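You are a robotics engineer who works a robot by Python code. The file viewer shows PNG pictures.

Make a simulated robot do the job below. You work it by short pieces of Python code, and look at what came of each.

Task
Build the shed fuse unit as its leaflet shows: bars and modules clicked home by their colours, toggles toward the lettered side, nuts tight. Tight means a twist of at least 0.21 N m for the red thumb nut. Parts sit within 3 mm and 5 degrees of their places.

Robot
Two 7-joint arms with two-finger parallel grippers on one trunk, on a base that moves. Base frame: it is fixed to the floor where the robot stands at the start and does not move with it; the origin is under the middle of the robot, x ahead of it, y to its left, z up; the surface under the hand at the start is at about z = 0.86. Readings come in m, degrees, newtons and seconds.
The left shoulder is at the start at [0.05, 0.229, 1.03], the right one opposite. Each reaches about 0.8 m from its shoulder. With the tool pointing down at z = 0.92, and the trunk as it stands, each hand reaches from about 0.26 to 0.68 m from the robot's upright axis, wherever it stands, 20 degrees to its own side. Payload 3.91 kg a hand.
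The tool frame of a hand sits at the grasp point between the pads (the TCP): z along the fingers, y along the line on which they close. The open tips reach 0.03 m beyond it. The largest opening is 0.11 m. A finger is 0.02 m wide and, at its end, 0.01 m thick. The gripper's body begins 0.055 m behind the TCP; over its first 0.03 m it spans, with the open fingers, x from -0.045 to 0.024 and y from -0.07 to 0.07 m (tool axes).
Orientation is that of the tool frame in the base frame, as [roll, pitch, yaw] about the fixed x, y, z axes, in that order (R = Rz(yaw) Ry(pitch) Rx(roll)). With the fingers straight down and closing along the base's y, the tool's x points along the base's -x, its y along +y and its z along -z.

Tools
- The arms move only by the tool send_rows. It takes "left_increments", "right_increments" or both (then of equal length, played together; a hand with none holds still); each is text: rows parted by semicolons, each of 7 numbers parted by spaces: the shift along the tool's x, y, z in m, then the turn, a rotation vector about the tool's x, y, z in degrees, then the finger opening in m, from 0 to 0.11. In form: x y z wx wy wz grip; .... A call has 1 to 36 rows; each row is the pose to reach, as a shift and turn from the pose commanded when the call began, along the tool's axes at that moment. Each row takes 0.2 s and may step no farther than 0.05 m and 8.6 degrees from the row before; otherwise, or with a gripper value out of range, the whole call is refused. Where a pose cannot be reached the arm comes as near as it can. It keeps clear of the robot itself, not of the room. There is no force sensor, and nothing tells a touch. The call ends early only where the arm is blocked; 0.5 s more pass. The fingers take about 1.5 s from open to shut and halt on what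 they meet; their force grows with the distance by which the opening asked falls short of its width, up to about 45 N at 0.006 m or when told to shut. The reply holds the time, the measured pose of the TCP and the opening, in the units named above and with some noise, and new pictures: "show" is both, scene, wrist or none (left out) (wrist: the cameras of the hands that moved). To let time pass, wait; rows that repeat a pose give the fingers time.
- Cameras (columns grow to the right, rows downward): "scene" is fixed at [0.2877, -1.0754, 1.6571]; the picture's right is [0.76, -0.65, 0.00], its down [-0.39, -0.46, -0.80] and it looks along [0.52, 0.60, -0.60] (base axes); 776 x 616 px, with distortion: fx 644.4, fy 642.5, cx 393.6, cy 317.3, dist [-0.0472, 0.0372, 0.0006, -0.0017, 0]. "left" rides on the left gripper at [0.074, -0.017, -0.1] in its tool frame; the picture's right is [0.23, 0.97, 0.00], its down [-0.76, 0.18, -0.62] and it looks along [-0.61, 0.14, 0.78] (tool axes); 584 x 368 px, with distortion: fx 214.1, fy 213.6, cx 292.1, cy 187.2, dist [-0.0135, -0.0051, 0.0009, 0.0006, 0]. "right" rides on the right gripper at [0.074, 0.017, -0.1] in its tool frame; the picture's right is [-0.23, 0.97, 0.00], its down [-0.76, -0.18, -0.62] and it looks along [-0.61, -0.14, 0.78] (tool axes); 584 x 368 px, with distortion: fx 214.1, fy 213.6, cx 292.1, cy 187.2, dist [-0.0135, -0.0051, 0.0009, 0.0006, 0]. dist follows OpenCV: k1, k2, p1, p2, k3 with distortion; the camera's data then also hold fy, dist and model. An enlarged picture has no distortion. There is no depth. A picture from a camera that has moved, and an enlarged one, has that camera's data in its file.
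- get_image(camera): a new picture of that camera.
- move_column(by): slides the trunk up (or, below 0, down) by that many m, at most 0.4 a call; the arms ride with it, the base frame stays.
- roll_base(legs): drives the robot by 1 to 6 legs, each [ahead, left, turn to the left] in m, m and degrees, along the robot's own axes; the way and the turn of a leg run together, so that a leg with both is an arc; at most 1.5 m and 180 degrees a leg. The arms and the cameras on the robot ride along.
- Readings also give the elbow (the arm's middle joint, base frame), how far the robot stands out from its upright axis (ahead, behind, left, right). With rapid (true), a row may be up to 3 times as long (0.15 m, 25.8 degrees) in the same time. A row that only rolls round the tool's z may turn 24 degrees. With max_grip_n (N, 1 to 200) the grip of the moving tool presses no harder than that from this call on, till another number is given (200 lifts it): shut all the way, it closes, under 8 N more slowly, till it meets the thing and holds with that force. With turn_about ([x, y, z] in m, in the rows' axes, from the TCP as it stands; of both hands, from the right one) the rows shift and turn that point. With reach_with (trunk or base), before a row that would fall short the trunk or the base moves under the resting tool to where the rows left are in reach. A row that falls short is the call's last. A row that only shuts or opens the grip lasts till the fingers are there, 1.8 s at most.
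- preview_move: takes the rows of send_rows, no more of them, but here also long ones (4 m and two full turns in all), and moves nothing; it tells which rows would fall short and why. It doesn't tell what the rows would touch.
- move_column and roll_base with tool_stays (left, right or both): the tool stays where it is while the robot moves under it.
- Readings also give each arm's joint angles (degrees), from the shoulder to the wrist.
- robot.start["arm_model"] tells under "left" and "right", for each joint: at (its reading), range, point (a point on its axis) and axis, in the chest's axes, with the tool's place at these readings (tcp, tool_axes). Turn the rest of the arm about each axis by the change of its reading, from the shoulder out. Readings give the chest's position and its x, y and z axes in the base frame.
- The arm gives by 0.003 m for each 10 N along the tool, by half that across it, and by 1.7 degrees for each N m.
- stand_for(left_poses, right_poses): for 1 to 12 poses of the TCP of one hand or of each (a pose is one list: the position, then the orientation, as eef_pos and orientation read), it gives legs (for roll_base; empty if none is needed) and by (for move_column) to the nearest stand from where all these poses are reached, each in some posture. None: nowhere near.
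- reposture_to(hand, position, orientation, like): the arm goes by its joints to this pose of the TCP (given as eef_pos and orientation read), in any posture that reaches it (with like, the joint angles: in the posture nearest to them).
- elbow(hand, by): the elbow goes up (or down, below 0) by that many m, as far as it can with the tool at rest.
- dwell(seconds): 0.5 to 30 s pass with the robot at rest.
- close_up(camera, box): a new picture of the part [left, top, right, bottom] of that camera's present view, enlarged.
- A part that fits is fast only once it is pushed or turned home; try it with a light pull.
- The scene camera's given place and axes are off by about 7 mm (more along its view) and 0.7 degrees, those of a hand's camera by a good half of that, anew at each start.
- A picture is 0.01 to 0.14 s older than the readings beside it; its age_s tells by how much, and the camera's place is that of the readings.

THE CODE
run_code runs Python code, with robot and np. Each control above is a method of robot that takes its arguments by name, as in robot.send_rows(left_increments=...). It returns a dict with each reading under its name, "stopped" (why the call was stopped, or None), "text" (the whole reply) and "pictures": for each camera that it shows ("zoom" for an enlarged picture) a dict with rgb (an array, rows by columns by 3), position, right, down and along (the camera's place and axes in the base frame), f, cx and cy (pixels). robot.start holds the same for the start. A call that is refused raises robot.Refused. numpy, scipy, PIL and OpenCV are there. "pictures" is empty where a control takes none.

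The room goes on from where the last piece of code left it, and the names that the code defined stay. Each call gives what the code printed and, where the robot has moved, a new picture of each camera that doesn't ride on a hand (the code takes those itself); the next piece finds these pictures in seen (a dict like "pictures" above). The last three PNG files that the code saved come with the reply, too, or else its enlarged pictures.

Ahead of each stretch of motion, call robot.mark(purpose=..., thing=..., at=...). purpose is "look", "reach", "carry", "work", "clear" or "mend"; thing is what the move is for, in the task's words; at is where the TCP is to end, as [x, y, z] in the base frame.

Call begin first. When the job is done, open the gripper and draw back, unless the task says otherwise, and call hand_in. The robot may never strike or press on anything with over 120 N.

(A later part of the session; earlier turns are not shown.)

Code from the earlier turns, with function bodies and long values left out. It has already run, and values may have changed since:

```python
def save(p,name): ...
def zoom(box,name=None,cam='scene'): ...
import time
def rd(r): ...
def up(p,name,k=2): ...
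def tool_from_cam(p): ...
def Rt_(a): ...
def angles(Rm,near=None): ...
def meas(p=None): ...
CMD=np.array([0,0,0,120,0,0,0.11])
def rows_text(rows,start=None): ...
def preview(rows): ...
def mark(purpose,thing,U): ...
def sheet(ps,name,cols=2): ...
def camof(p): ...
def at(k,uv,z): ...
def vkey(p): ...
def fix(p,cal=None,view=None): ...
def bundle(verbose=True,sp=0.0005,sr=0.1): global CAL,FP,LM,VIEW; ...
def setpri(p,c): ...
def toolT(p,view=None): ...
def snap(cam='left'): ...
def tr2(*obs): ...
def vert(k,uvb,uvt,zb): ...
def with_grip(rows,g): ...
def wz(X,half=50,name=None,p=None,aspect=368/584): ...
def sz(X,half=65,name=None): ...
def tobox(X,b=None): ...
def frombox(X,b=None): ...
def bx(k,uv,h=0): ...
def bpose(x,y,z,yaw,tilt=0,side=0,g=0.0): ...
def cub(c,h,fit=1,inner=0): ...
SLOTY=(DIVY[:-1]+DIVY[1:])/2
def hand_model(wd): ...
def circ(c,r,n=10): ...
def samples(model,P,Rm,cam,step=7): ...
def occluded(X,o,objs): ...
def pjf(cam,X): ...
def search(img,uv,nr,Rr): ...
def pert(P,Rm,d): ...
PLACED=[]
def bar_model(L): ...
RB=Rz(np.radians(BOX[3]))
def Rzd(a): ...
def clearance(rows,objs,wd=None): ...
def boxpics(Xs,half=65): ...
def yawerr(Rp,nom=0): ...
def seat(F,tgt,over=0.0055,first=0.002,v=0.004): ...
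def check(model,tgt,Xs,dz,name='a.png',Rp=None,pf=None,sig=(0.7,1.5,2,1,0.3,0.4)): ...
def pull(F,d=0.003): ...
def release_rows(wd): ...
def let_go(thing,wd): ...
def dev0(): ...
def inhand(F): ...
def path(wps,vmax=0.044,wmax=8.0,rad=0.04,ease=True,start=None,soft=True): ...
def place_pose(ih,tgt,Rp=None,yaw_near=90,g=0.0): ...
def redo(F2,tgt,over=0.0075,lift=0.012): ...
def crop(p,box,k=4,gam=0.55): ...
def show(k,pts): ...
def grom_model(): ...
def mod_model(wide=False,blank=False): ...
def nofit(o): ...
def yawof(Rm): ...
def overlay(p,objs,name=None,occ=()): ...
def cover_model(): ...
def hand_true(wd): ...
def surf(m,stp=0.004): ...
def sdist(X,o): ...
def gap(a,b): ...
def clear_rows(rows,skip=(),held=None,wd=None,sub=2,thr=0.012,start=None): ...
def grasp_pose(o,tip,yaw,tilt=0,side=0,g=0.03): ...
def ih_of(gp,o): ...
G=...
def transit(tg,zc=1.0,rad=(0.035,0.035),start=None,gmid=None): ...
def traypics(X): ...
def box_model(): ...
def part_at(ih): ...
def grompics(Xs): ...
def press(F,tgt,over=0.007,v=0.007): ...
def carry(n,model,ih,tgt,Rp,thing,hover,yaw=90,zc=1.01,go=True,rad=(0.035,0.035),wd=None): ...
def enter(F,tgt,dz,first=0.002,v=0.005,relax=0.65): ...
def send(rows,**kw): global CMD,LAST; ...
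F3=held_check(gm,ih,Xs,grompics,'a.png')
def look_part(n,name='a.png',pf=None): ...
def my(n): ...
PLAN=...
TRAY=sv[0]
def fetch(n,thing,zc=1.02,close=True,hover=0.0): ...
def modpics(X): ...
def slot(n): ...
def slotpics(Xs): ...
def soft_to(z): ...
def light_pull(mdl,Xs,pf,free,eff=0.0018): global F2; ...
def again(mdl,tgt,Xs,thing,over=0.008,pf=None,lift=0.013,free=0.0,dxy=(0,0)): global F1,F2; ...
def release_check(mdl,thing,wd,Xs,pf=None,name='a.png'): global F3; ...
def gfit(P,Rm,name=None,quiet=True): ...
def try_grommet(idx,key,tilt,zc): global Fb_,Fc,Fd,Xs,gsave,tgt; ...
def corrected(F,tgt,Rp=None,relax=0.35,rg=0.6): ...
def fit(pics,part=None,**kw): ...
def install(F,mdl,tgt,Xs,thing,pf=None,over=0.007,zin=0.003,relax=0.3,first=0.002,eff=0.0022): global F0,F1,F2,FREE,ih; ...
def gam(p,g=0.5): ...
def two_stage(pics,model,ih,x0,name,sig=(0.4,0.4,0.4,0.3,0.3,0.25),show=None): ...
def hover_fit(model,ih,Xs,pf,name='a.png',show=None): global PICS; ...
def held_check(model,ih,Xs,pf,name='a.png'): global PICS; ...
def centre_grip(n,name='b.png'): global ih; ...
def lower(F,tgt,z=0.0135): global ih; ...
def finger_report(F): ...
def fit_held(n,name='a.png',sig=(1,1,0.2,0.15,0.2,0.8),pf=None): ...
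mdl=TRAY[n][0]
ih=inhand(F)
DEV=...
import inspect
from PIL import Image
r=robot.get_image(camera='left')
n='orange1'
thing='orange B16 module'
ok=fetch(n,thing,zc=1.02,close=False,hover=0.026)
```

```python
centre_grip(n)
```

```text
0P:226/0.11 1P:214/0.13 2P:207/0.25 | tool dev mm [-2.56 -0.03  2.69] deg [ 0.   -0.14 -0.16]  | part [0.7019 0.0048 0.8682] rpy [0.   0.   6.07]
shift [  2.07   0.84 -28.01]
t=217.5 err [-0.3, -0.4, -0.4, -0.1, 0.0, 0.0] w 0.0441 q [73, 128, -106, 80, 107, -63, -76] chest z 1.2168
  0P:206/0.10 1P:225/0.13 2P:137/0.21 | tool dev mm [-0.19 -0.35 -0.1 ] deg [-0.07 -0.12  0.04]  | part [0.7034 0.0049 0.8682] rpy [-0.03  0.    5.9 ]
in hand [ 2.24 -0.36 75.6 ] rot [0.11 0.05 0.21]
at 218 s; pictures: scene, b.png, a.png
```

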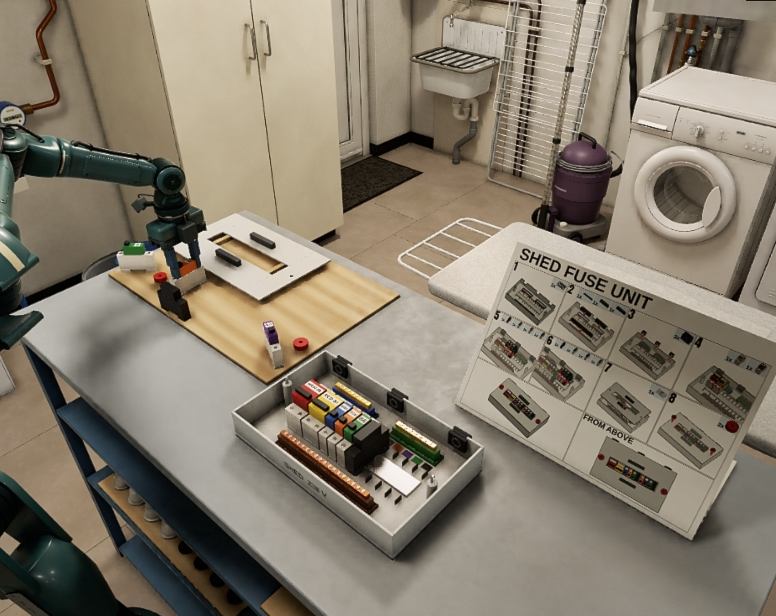

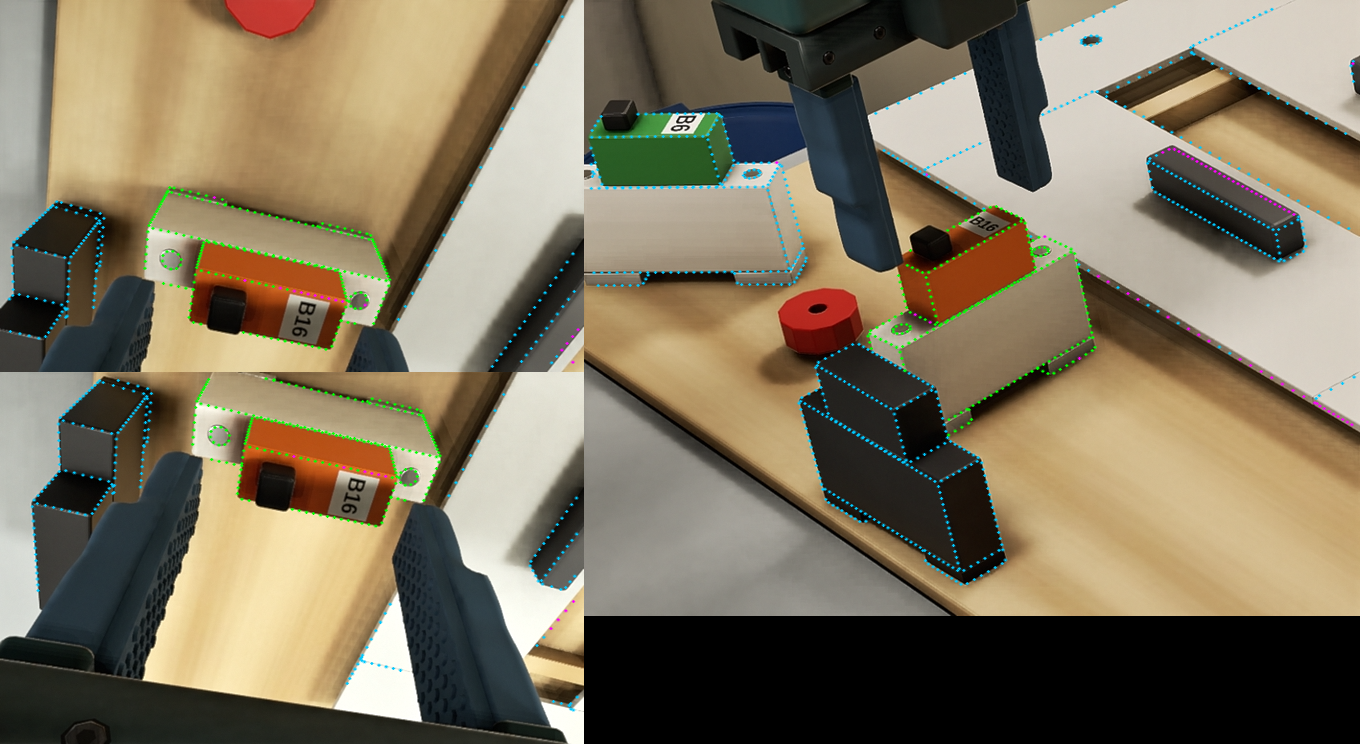

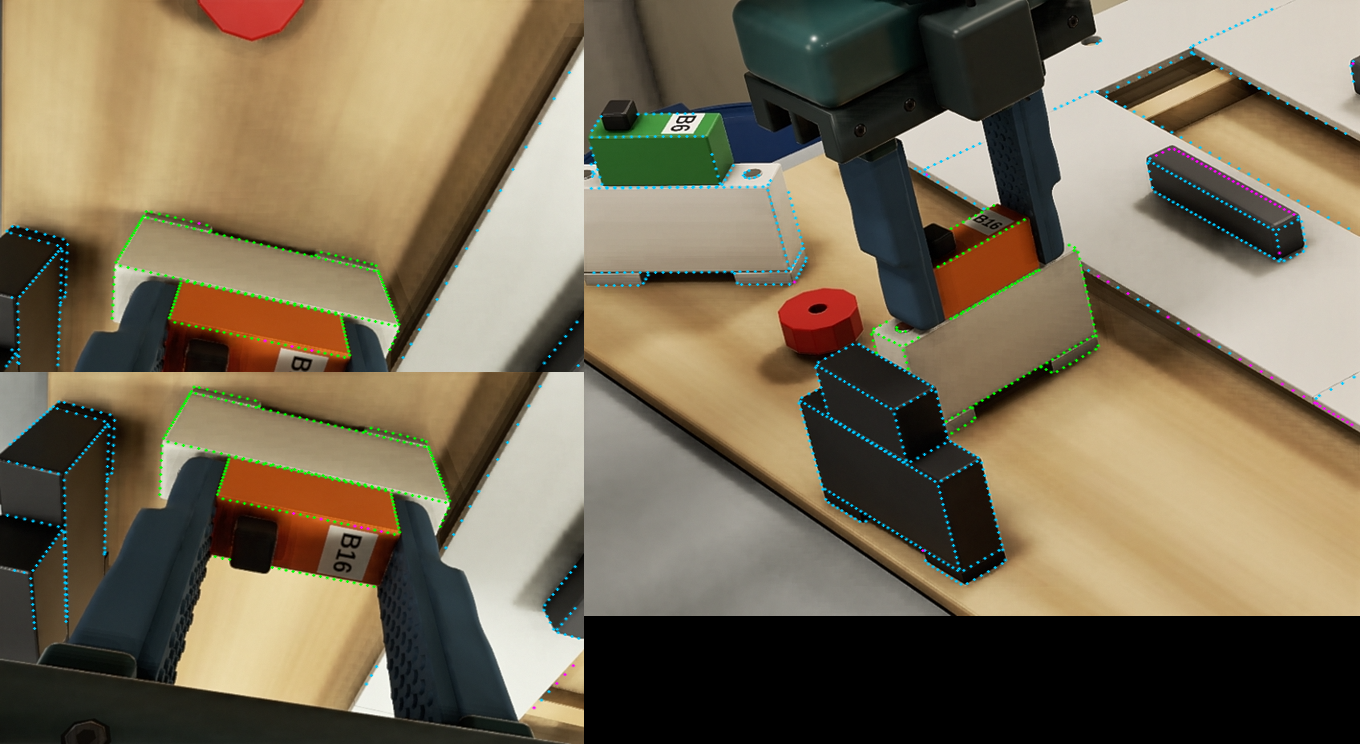

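```python
print(SLOTY)
DEV=np.array([0.0,-0.0007,0.0002])
mdl=TRAY[n][0]; tgt=slot(n); print(tgt)
tg,ok=carry(n,mdl,ih,np.array(tgt)+[0,-0.0015,0],RB,thing,hover=0.016,yaw=90,zc=1.048,rad=(0.028,0.025))
if ok is True:
    Xs=frombox(tgt)+[0,-0.005,0.035]; F=hover_fit(mdl,ih,Xs,slotpics)
```

```text
[ 100.2    60.12   30.06   10.02  -10.02  -30.06  -50.1   -70.14  -90.18 -110.22]
[0, np.float64(-0.05009999999999999), 0.0]
[ 0.6167 -0.6412  0.9438 90.3251 -0.0262  0.      0.    ] 22 every row is in reach {('part', 'p9'): (0.0032, 21), ('hand', 'p9'): (0.0046, 20), ('part', 'box'): (0.0067, 21)}
t=222.3 err [-2.5, 2.6, 0.2, -0.0, -0.0, -0.1] w 0.0441 q [66, 45, -62, 76, 71, -95, -3] chest z 1.2142
  0P:126/0.13 1P:157/0.21 2P:96/0.21 3P:67/0.14 4P:247/0.11 | tool dev mm [-1.94 -0.1  -0.51] deg [-0.05 -0.19  0.1 ]  | part in box mm [ -1.68 -51.4   15.27] rpy [-0.29 -0.09  0.24]
at 222 s; pictures: scene, a.png
```

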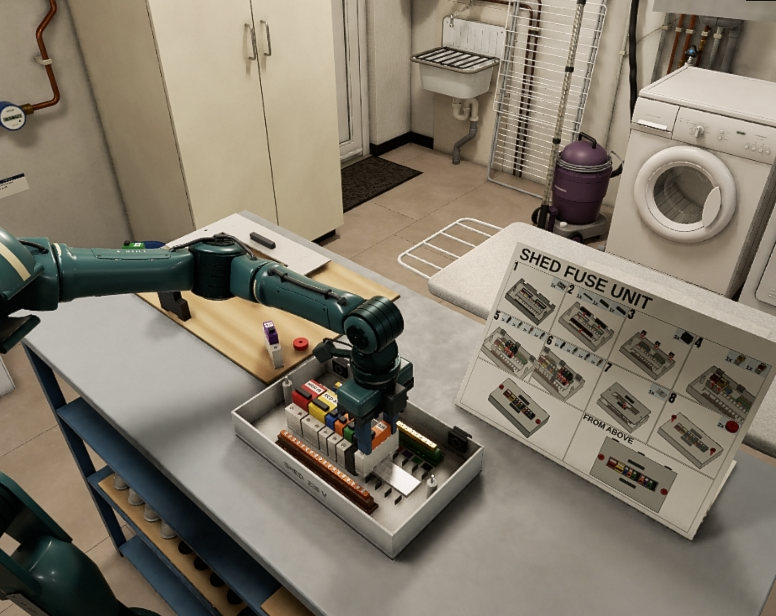

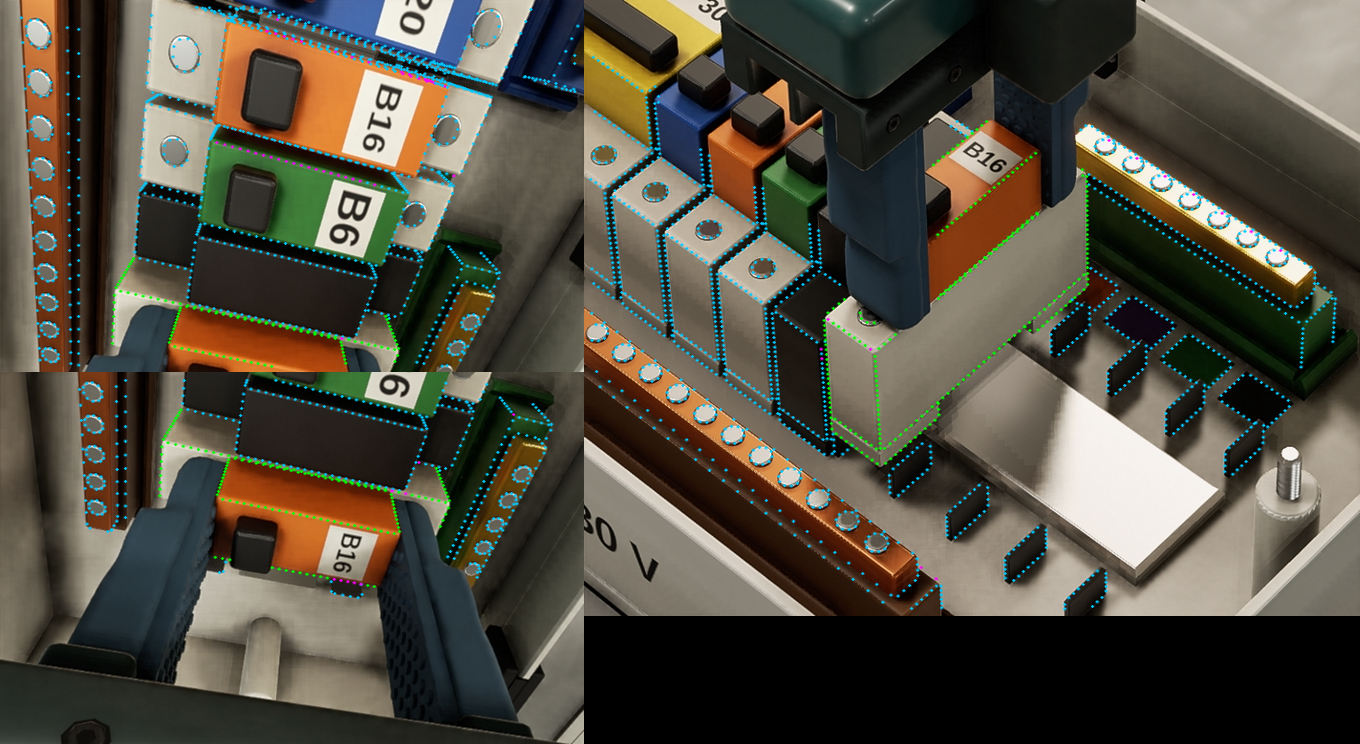

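```python
ok=install(F,mdl,tgt,Xs,thing,eff=0.0023,relax=0.3); print(ok)
```

```text
corr [1.1  1.39] [ 0.11  0.05 -0.14]
t=223.8 err [0.2, 2.5, 1.0, 0.1, 0.2, 0.2] w 0.0441 q [65, 45, -63, 74, 71, -94, -4] chest z 1.2142
  0P:53/0.09 1P:86/0.17 2P:46/0.12 3P:36/0.23 4P:230/0.13 | tool dev mm [-0.33 -0.25  0.12] deg [0.1  0.15 0.18]  | part in box mm [  0.64 -49.86   3.38] rpy [-0.24  0.27  0.23]
t=224.8 err [-0.8, 0.0, 6.2, 0.2, 0.1, -0.0] w 0.0441 q [65, 44, -63, 74, 70, -94, -4] chest z 1.2143
  0P:47/0.18 1P:78/0.21 2P:41/0.14 3P:32/0.20 4P:207/0.13 | tool dev mm [-1.28 -0.28  7.18] deg [-0.02 -0.12  0.22]  | part in box mm [  0.05 -50.05  -0.06] rpy [-0.38 -0.    0.29]
t=225.7 err [-0.8, 0.0, -3.1, 0.2, 0.1, -0.0] w 0.0441 q [65, 45, -63, 75, 70, -94, -4] chest z 1.2139
  0P:47/0.18 1P:78/0.21 2P:42/0.14 3P:32/0.21 4P:206/0.13 | tool dev mm [-1.27 -0.3  -2.2 ] deg [ 0.01 -0.1   0.22]  | part in box mm [  0.04 -50.03  -0.08] rpy [-0.36  0.02  0.29]
RISE mm -0.01 hand rise -0.02
True
at 226 s; pictures: scene, a.png
```

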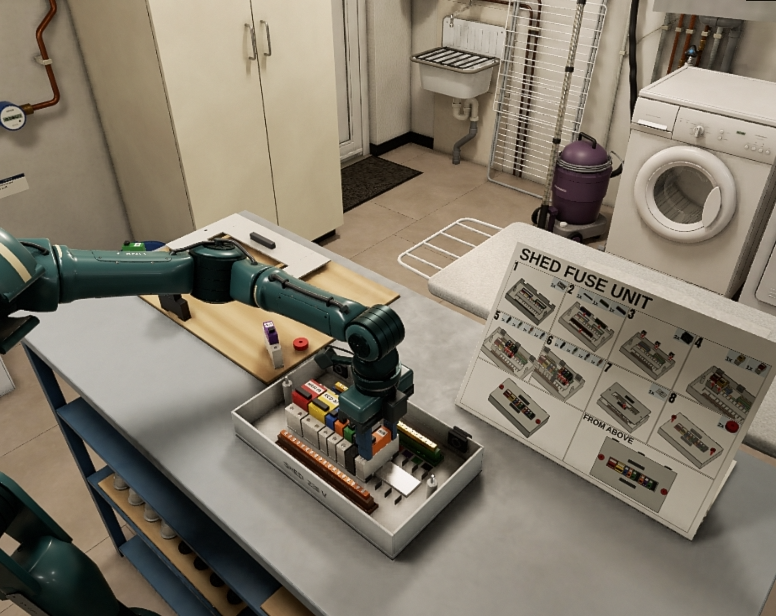

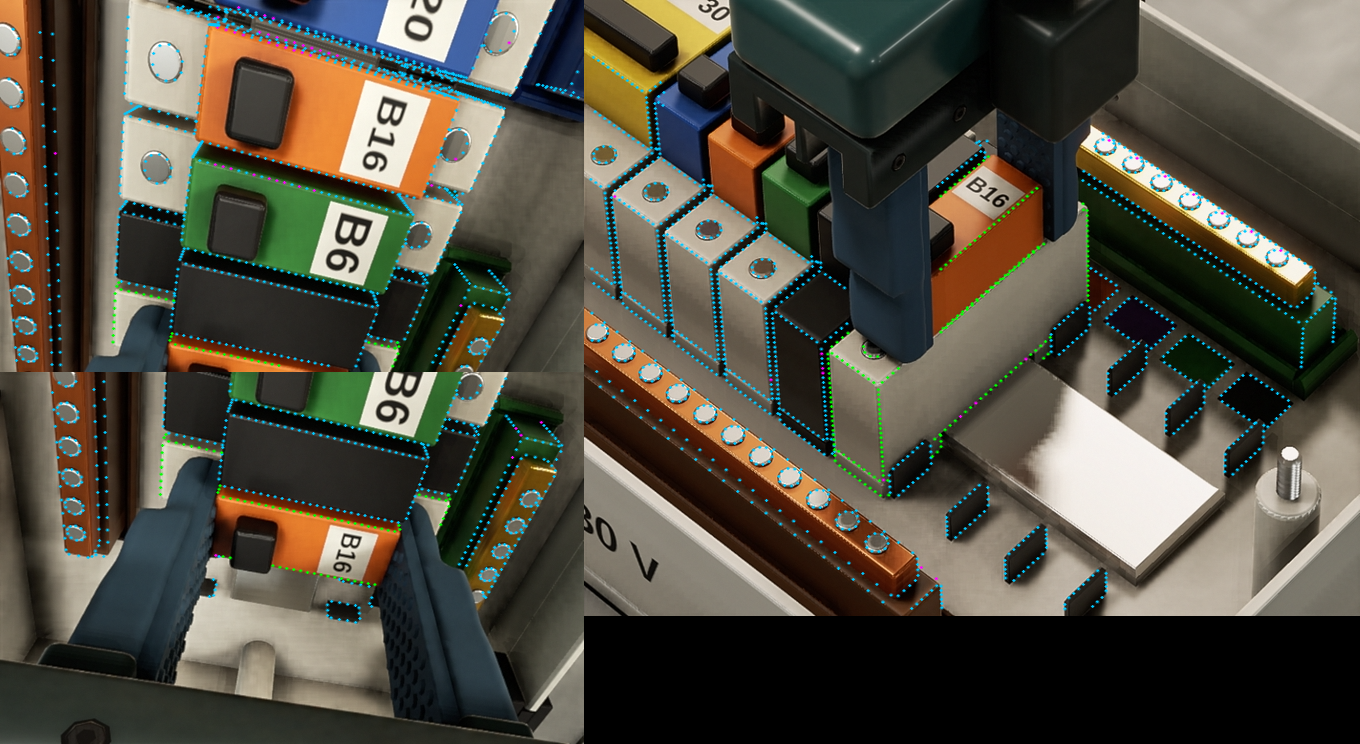

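```python
release_check(mdl,thing,0.056,Xs,name=None)
PLACED.append((mdl,frombox(slot(n)),RB))
print(tobox(F3[0])*1000)
if abs(tobox(F3[0])[2])<0.0006:
    n='purple'; thing='purple module'
    ok=fetch(n,thing,zc=1.02,close=False,hover=0.026)
    time.sleep(0.3); save(snap(),'a.png')
```

```text
t=226.3 err [-0.5, 1.9, -0.3, 0.2, 0.0, -0.1] w 0.0557 q [65, 45, -62, 74, 70, -94, -4] chest z 1.2141
  0P:50/0.14 1P:92/0.15 2P:55/0.16 3P:40/0.13 4P:231/0.13 | tool dev mm [ 0.58 -0.07 -0.01] deg [-0.08 -0.18  0.28]  | part in box mm [ -0.02 -50.21  -0.05] rpy [-0.59  0.05  0.27]
SPRING mm [1.85 0.23 2.18]
[ -0.0171 -50.2125  -0.0463]
14 every row is in reach {('hand', 'p9'): (0.0054, 0), ('hand', 'p12'): (0.0042, 0), ('hand', 'purple'): (0.0096, 13)}
t=229.4 err [0.8, 2.5, -1.3, -0.3, -0.1, 0.2] w 0.0557 q [50, 106, -69, 106, 95, -70, 36] chest z 1.2142
at 229 s; pictures: scene, a.png
```

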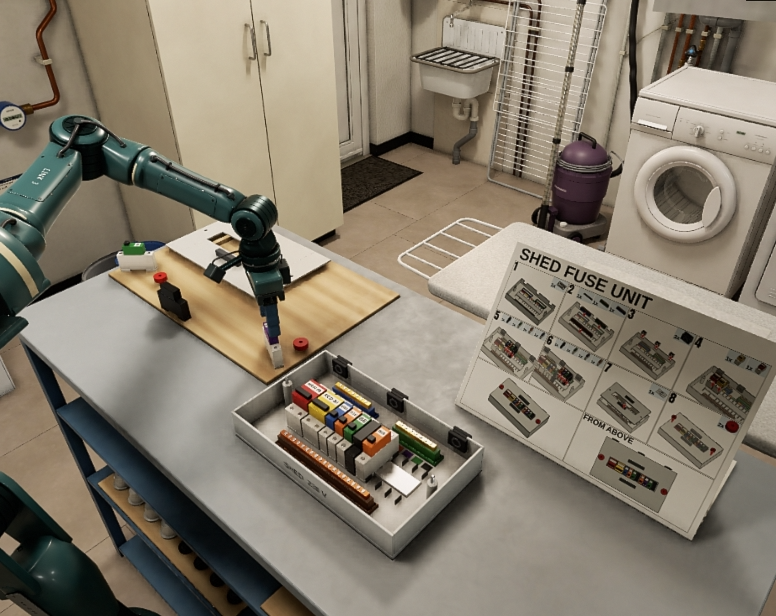

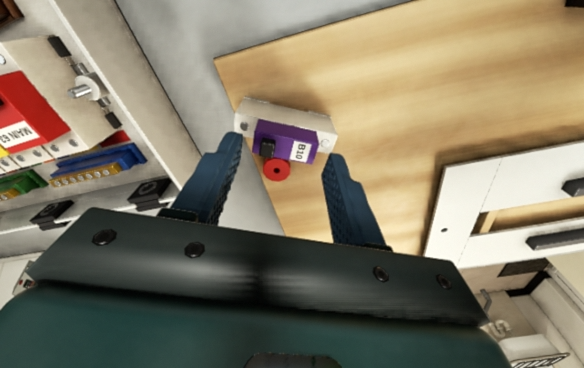

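```python
centre_grip(n)
```

```text
0P:232/0.10 1P:218/0.10 2P:252/0.17 | tool dev mm [-0.13  1.03 -0.4 ] deg [ 0.02  0.01 -0.06]  | part [ 0.6806 -0.3086  0.8684] rpy [-0.    0.   64.26]
shift [  0.34   0.11 -25.84]
t=231.5 err [-1.5, 2.2, -0.6, -0.1, -0.0, 0.1] w 0.0441 q [48, 104, -71, 106, 94, -66, 38] chest z 1.2142
  0P:181/0.14 1P:204/0.11 2P:189/0.13 | tool dev mm [-1.47  0.47  0.78] deg [-0.   -0.04  0.02]  | part [ 0.6805 -0.3094  0.8683] rpy [ 0.01  0.   64.19]
in hand [ 0.68 -0.39 78.51] rot [0.02 0.05 0.08]
at 232 s; pictures: scene, b.png, a.png
```

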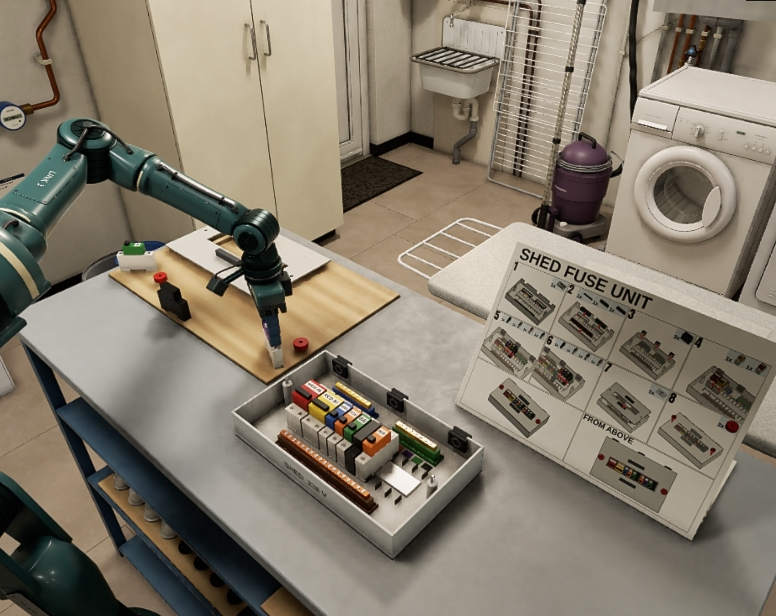

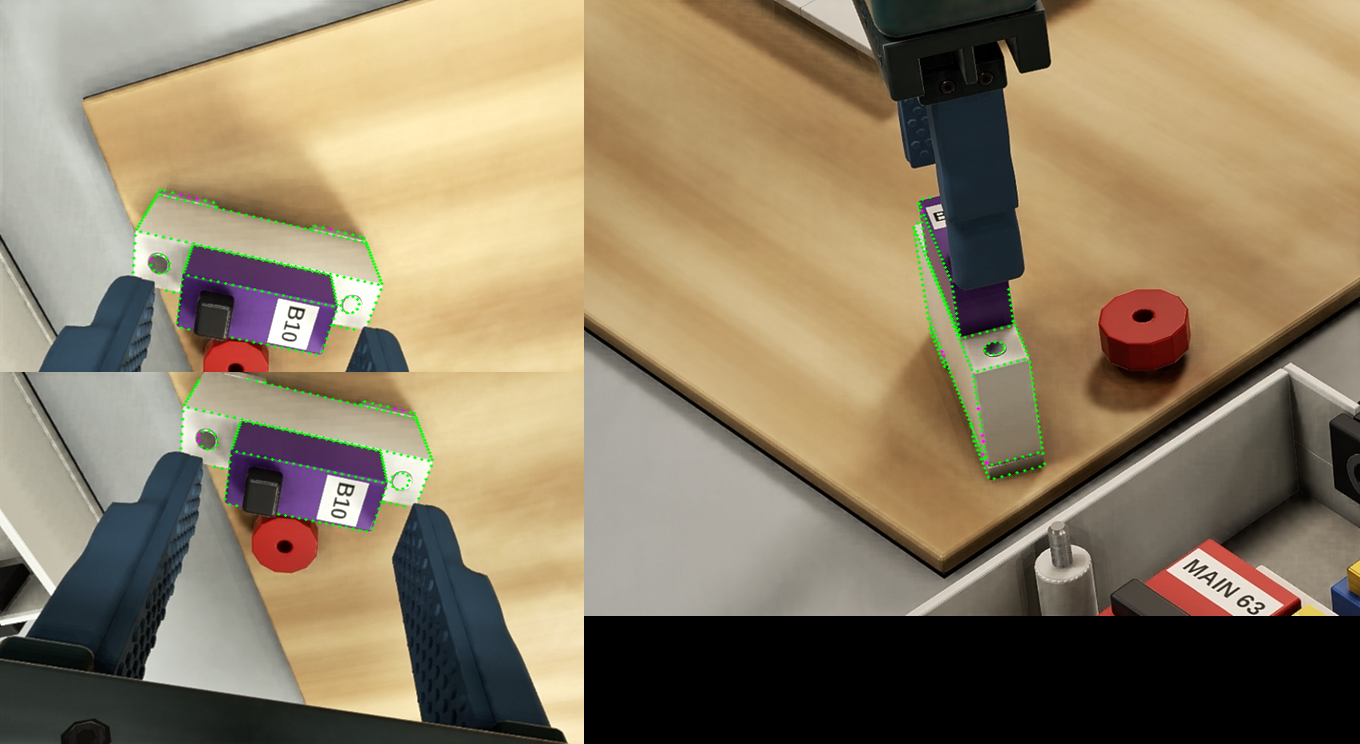

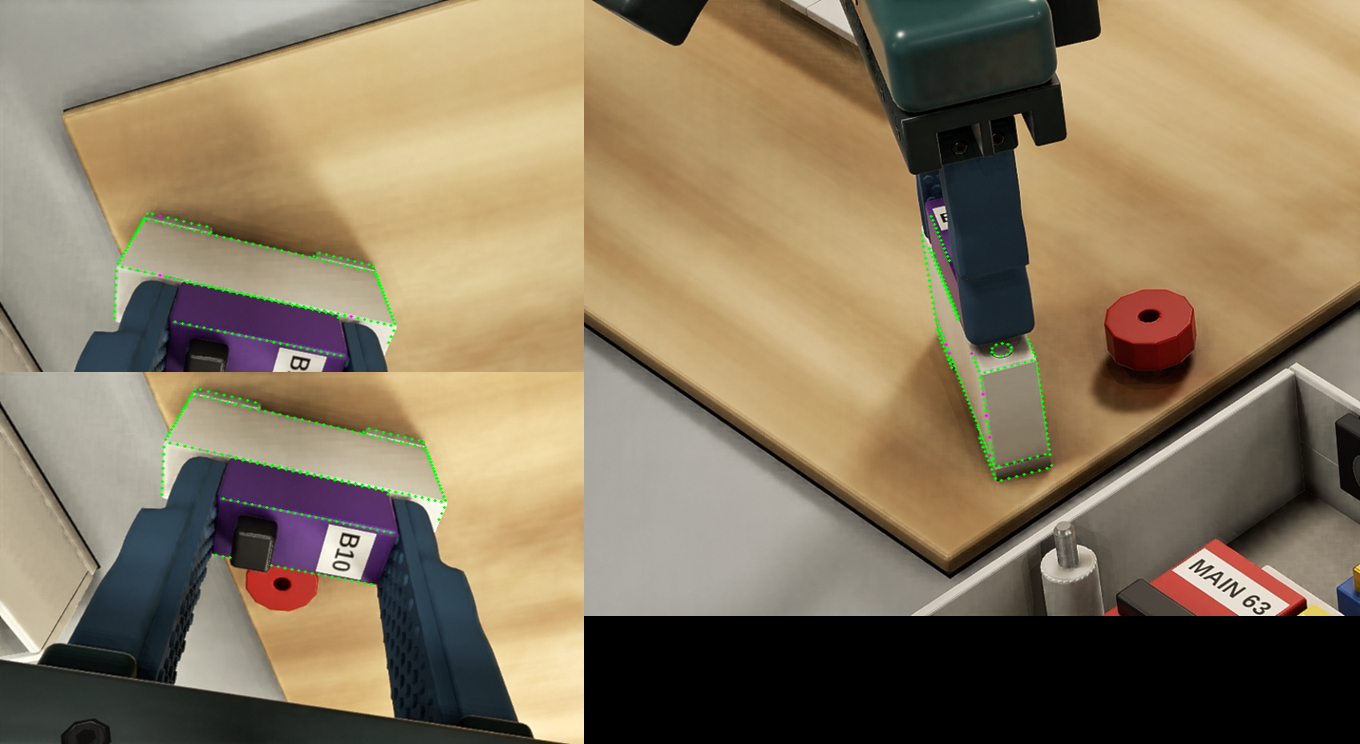

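```python
DEV=np.array([-0.0008,-0.0004,0.0002])
mdl=TRAY[n][0]; tgt=slot(n); print(tgt)
tg,ok=carry(n,mdl,ih,np.array(tgt)+[0,-0.002,0],RB,thing,hover=0.016,yaw=90,zc=1.048,rad=(0.028,0.025))
if ok is True:
    Xs=frombox(tgt)+[0,-0.005,0.035]; F=hover_fit(mdl,ih,Xs,slotpics)
```

```text
[0, np.float64(-0.07014), 0.0]
[ 0.6176 -0.6605  0.9467 90.2603 -0.0246  0.      0.    ] 16 every row is in reach {('part', 'p12'): (0.004, 13), ('hand', 'p12'): (0.0039, 15), ('part', 'box'): (0.0068, 15)}
t=235.1 err [0.3, 0.4, 0.4, -0.0, 0.1, 0.4] w 0.0441 q [66, 40, -59, 69, 68, -97, -6] chest z 1.2137
  0P:112/0.20 1P:145/0.26 2P:87/0.30 3P:62/0.24 4P:254/0.16 | tool dev mm [ 0.65 -1.22  1.17] deg [0.08 0.24 0.08]  | part in box mm [  1.35 -72.57  17.99] rpy [-0.07  0.19  0.1 ]
at 235 s; pictures: scene, a.png
```

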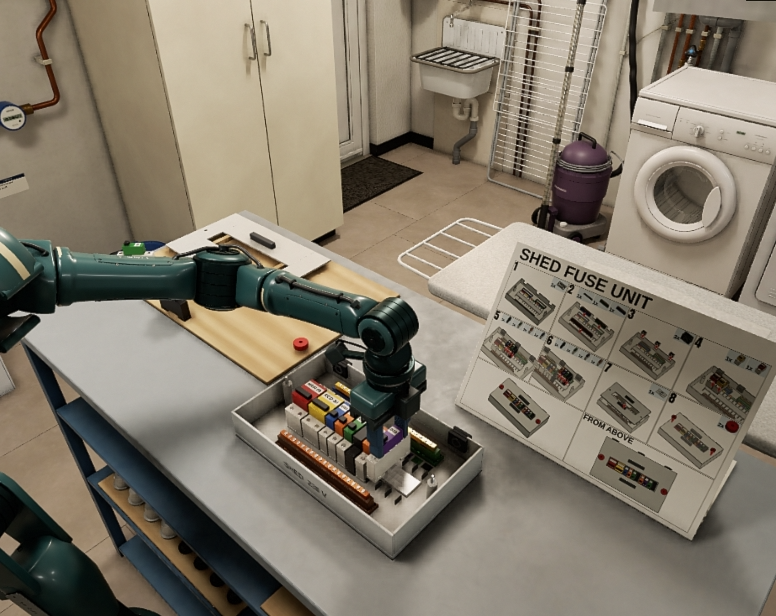

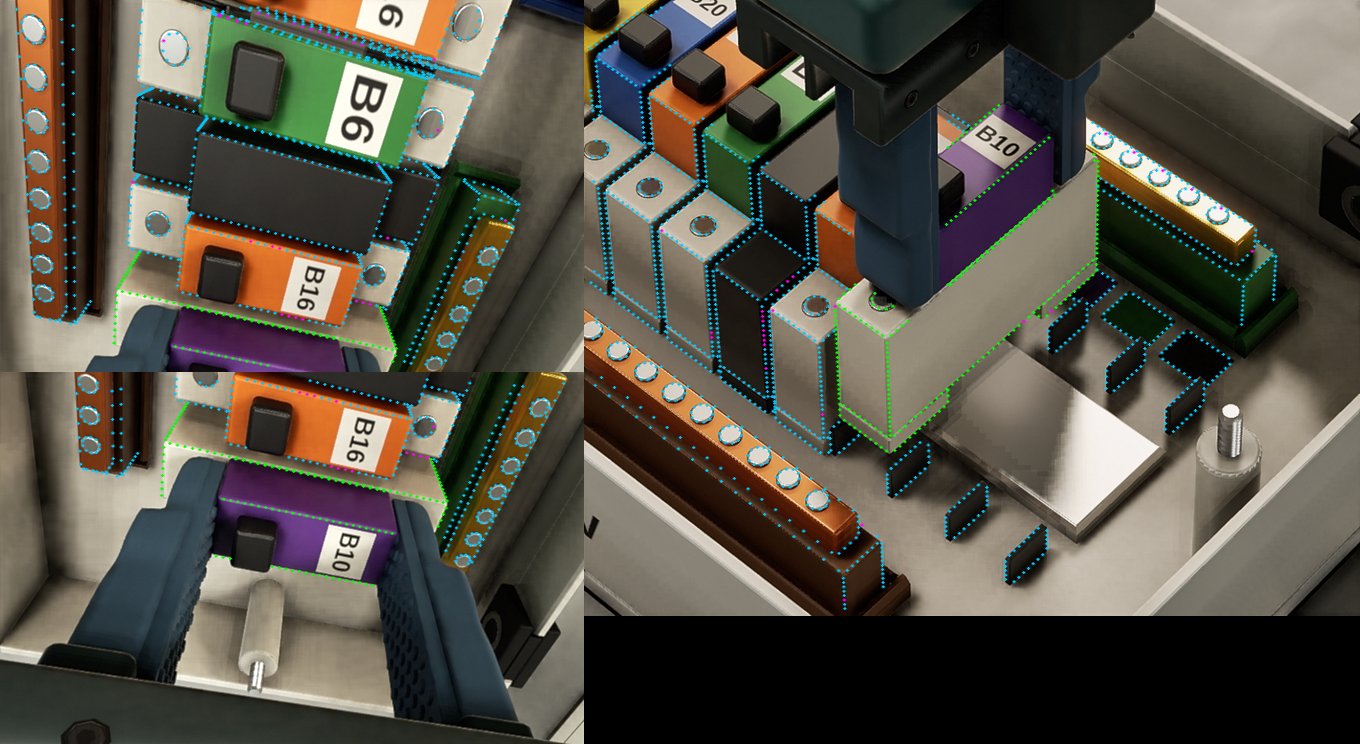

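```python
ok=install(F,mdl,tgt,Xs,thing,eff=0.0023,relax=0.3,first=0.004); print(ok)
```

```text
corr [-0.93  2.08] [-0.02 -0.11 -0.06]
t=236.8 err [-1.1, 0.6, -0.1, 0.1, 0.0, 0.1] w 0.0441 q [65, 41, -61, 70, 68, -95, -5] chest z 1.2137
  0P:44/0.10 1P:76/0.08 2P:44/0.08 3P:31/0.12 4P:220/0.12 | tool dev mm [-0.43 -0.91  0.27] deg [-0.24 -0.03  0.11]  | part in box mm [ -0.23 -70.51   1.9 ] rpy [-0.55 -0.24  0.14]
t=237.5 err [-1.4, 0.9, 6.3, 0.0, 0.1, 0.2] w 0.0441 q [65, 40, -61, 69, 68, -95, -6] chest z 1.2142
  0P:43/0.07 1P:73/0.11 2P:42/0.11 3P:30/0.20 4P:213/0.14 | tool dev mm [ 0.09 -0.78  7.33] deg [-0.07  0.09  0.09]  | part in box mm [  0.06 -70.12   0.02] rpy [-0.34 -0.08  0.12]
t=238.4 err [-1.4, 1.0, -3.1, 0.0, 0.1, 0.2] w 0.0441 q [65, 41, -61, 70, 68, -95, -5] chest z 1.2141
  0P:43/0.07 1P:73/0.11 2P:42/0.11 3P:30/0.20 4P:214/0.15 | tool dev mm [ 0.1  -0.77 -2.03] deg [-0.08  0.1   0.09]  | part in box mm [  0.06 -70.13   0.04] rpy [-0.36 -0.06  0.13]
RISE mm 0.01 hand rise 0.0
True
at 238 s; pictures: scene, a.png
```

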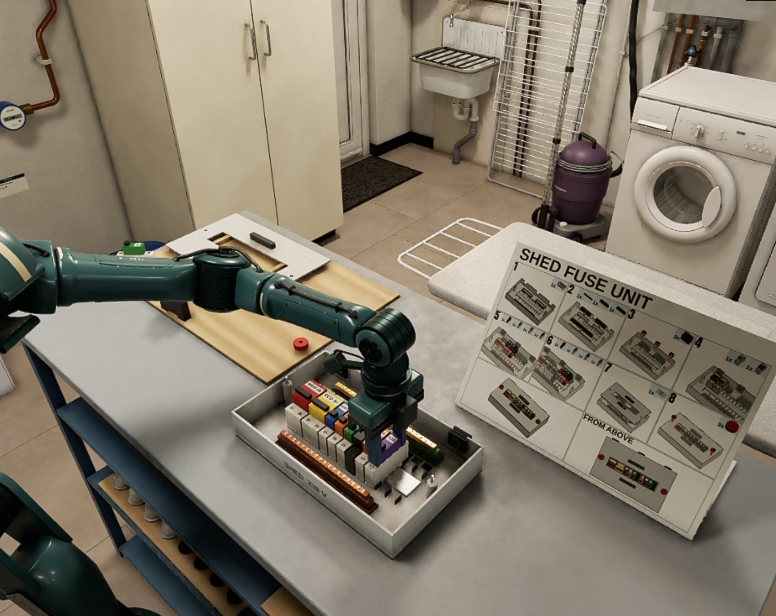

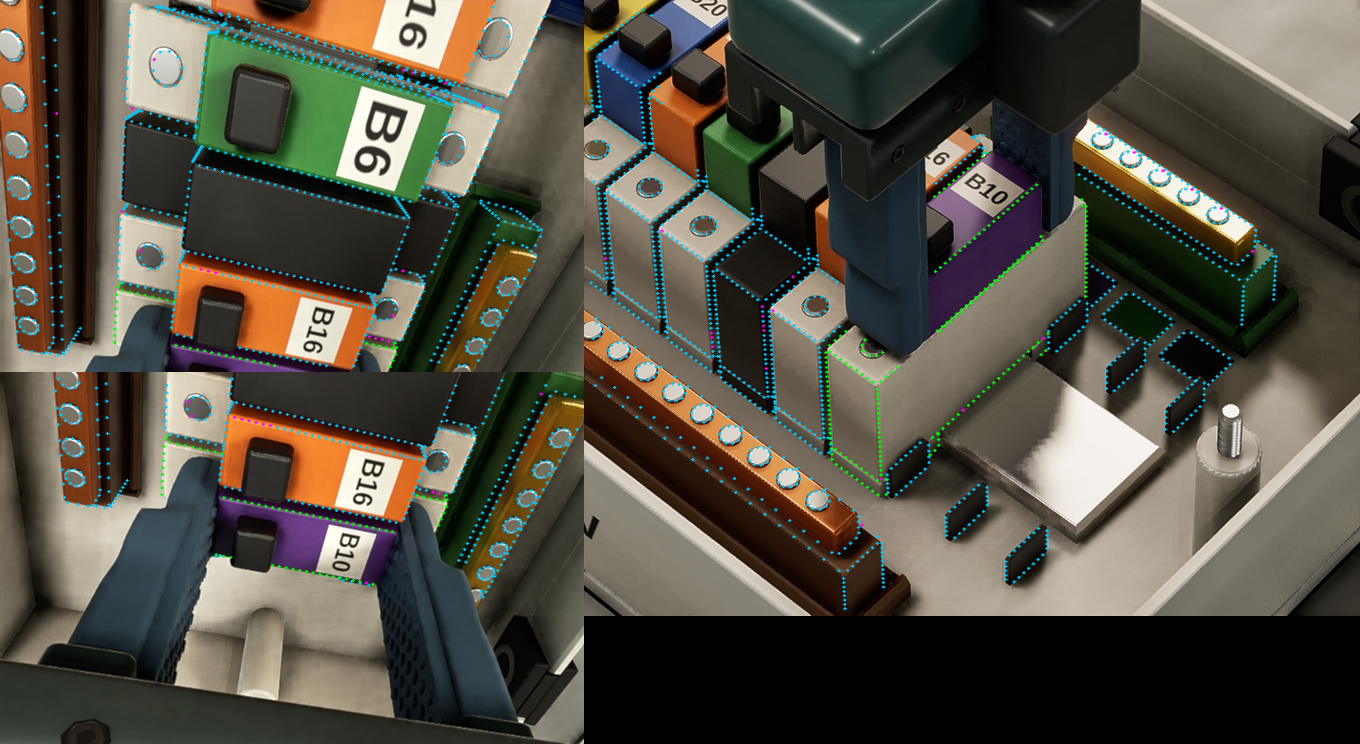

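```python
release_check(mdl,thing,0.056,Xs,name=None)
PLACED.append((mdl,frombox(slot(n)),RB))
print(tobox(F3[0])*1000)
if abs(tobox(F3[0])[2])<0.0006:
    n='green1'; thing='green B6 module'
    ok=fetch(n,thing,zc=1.02,close=False,hover=0.026)
    time.sleep(0.3); save(snap(),'a.png')
```

```text
t=239.0 err [0.2, 0.4, 0.5, 0.0, -0.0, 0.3] w 0.056 q [65, 40, -60, 70, 68, -95, -6] chest z 1.2144
  0P:46/0.10 1P:88/0.11 2P:52/0.11 3P:37/0.20 4P:258/0.16 | tool dev mm [ 0.15 -0.75  0.43] deg [-0.08  0.11  0.08]  | part in box mm [  0.03 -70.14   0.  ] rpy [-0.37 -0.    0.13]
SPRING mm [0.05 0.03 2.45]
[  0.0331 -70.1405   0.0001]
24 every row is in reach {('hand', 'p12'): (0.0058, 0), ('hand', 'p13'): (0.0055, 0), ('hand', 'green1'): (0.0096, 23)}
t=244.3 err [-2.8, 3.8, -1.1, -0.1, 0.0, 0.1] w 0.056 q [83, 133, -108, 54, 108, -75, -159] chest z 1.2157
at 244 s; pictures: scene, a.png
```

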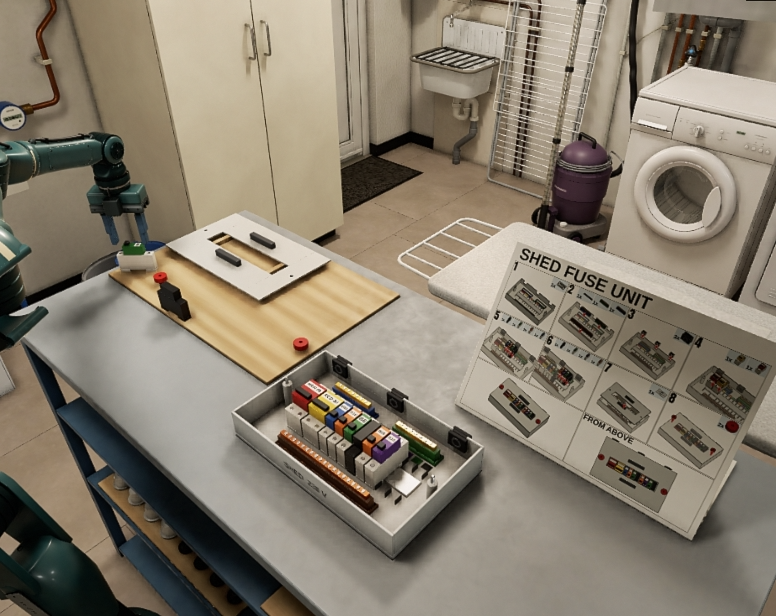

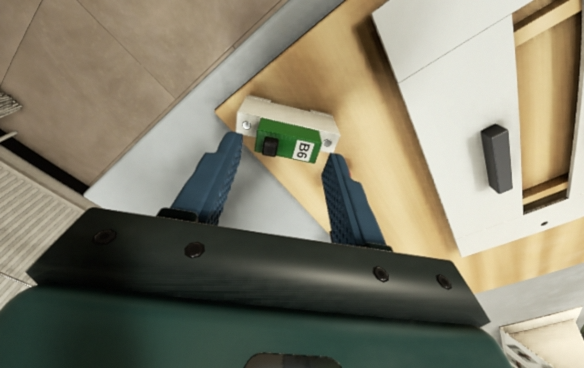

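```python
centre_grip(n)
```

```text
0P:237/0.11 1P:221/0.11 2P:231/0.20 | tool dev mm [-1.    1.11 -0.25] deg [-0.07 -0.08  0.05]  | part [0.6716 0.1609 0.8682] rpy [ -0.     0.   -47.66]
shift [  1.22   0.19 -26.1 ]
t=246.4 err [-2.6, 1.9, 1.1, -0.2, 0.1, 0.1] w 0.044 q [87, 132, -111, 52, 106, -73, -160] chest z 1.2157
  0P:187/0.10 1P:208/0.10 2P:182/0.20 | tool dev mm [-0.65  0.3   1.34] deg [-0.02 -0.   -0.06]  | part [0.6717 0.161  0.8682] rpy [  0.08  -0.03 -47.64]
in hand [ 2.05 -0.26 78.91] rot [-0.01  0.09 -0.08]
at 246 s; pictures: scene, b.png, a.png
```

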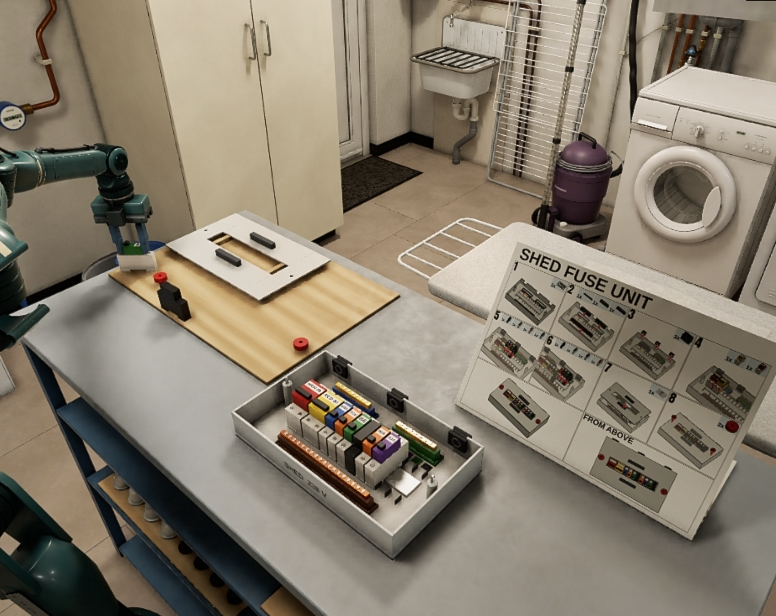

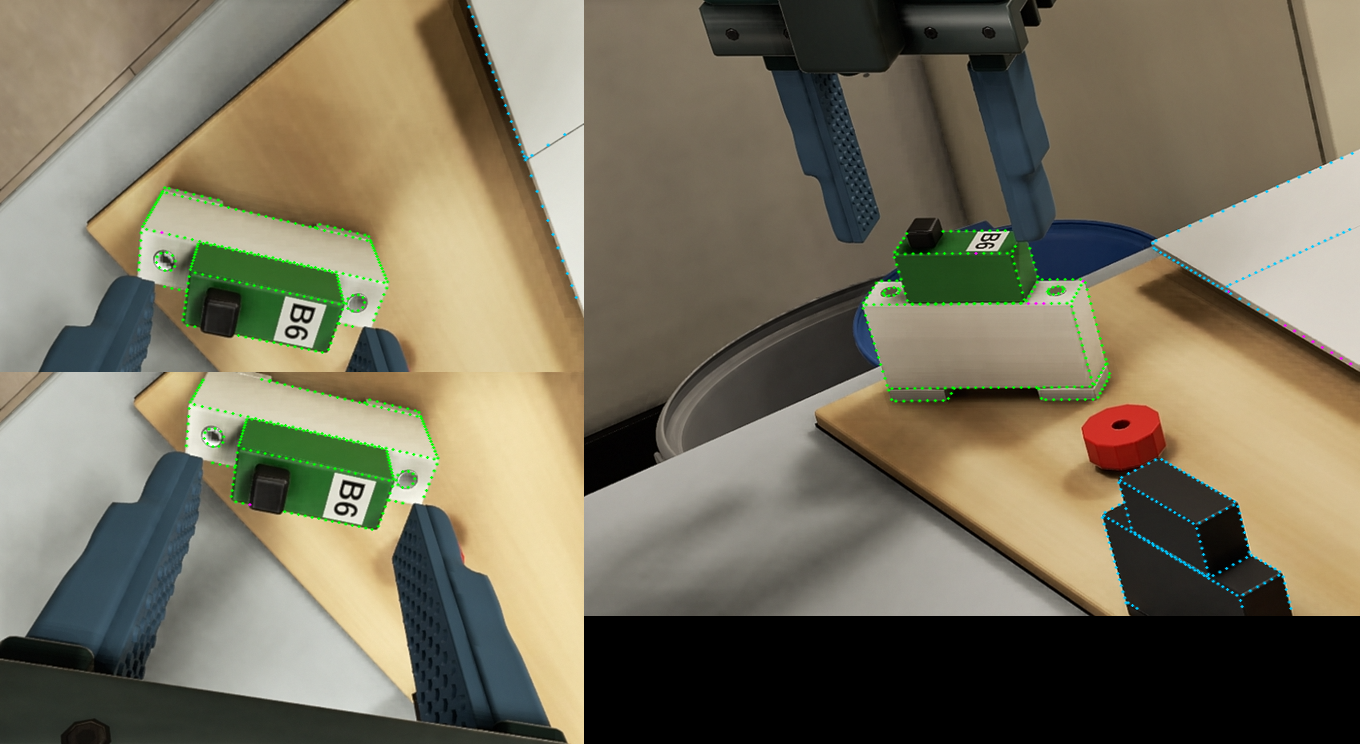

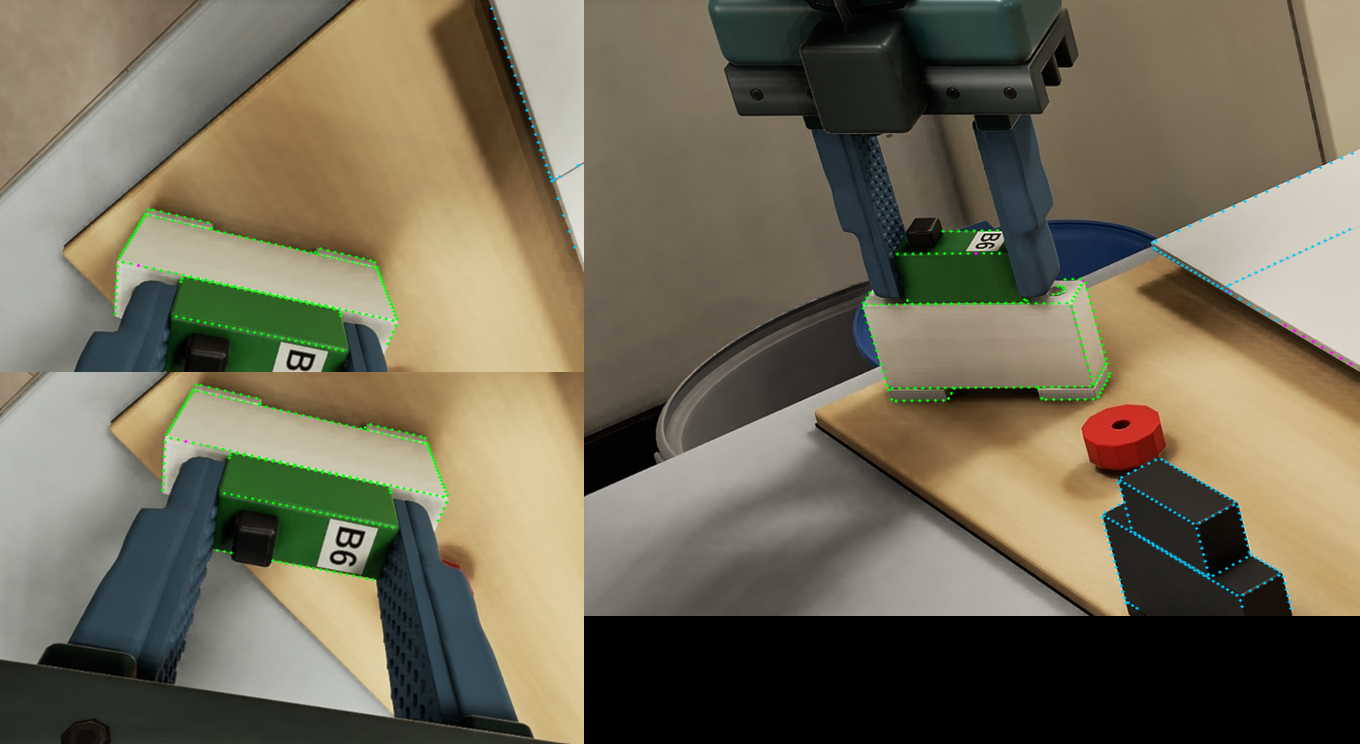

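```python
DEV=np.array([-0.0005,-0.0006,0.0002])
mdl=TRAY[n][0]; tgt=slot(n); print(tgt)
tg,ok=carry(n,mdl,ih,np.array(tgt)+[0,-0.0015,0],RB,thing,hover=0.016,yaw=90,zc=1.048,rad=(0.028,0.025))
if ok is True:
    Xs=frombox(tgt)+[0,-0.005,0.035]; F=hover_fit(mdl,ih,Xs,slotpics)
```

```text
[0, np.float64(-0.09018000000000001), 0.0]
[ 0.6173 -0.6812  0.9471 90.181  -0.0435  0.      0.    ] 27 every row is in reach {('part', 'p13'): (0.0033, 24), ('hand', 'p13'): (0.0045, 26), ('part', 'box'): (0.0068, 26)}
t=252.2 err [-2.3, 1.9, -0.7, -0.0, 0.0, -0.1] w 0.044 q [69, 37, -62, 64, 68, -95, -7] chest z 1.2147
  0P:120/0.12 1P:151/0.12 2P:89/0.13 3P:70/0.14 4P:251/0.14 | tool dev mm [-0.29  0.76 -0.2 ] deg [-0.23 -0.25  0.01]  | part in box mm [  0.57 -90.53  16.23] rpy [-0.62 -0.26 -0.06]
at 252 s; pictures: scene, a.png
```

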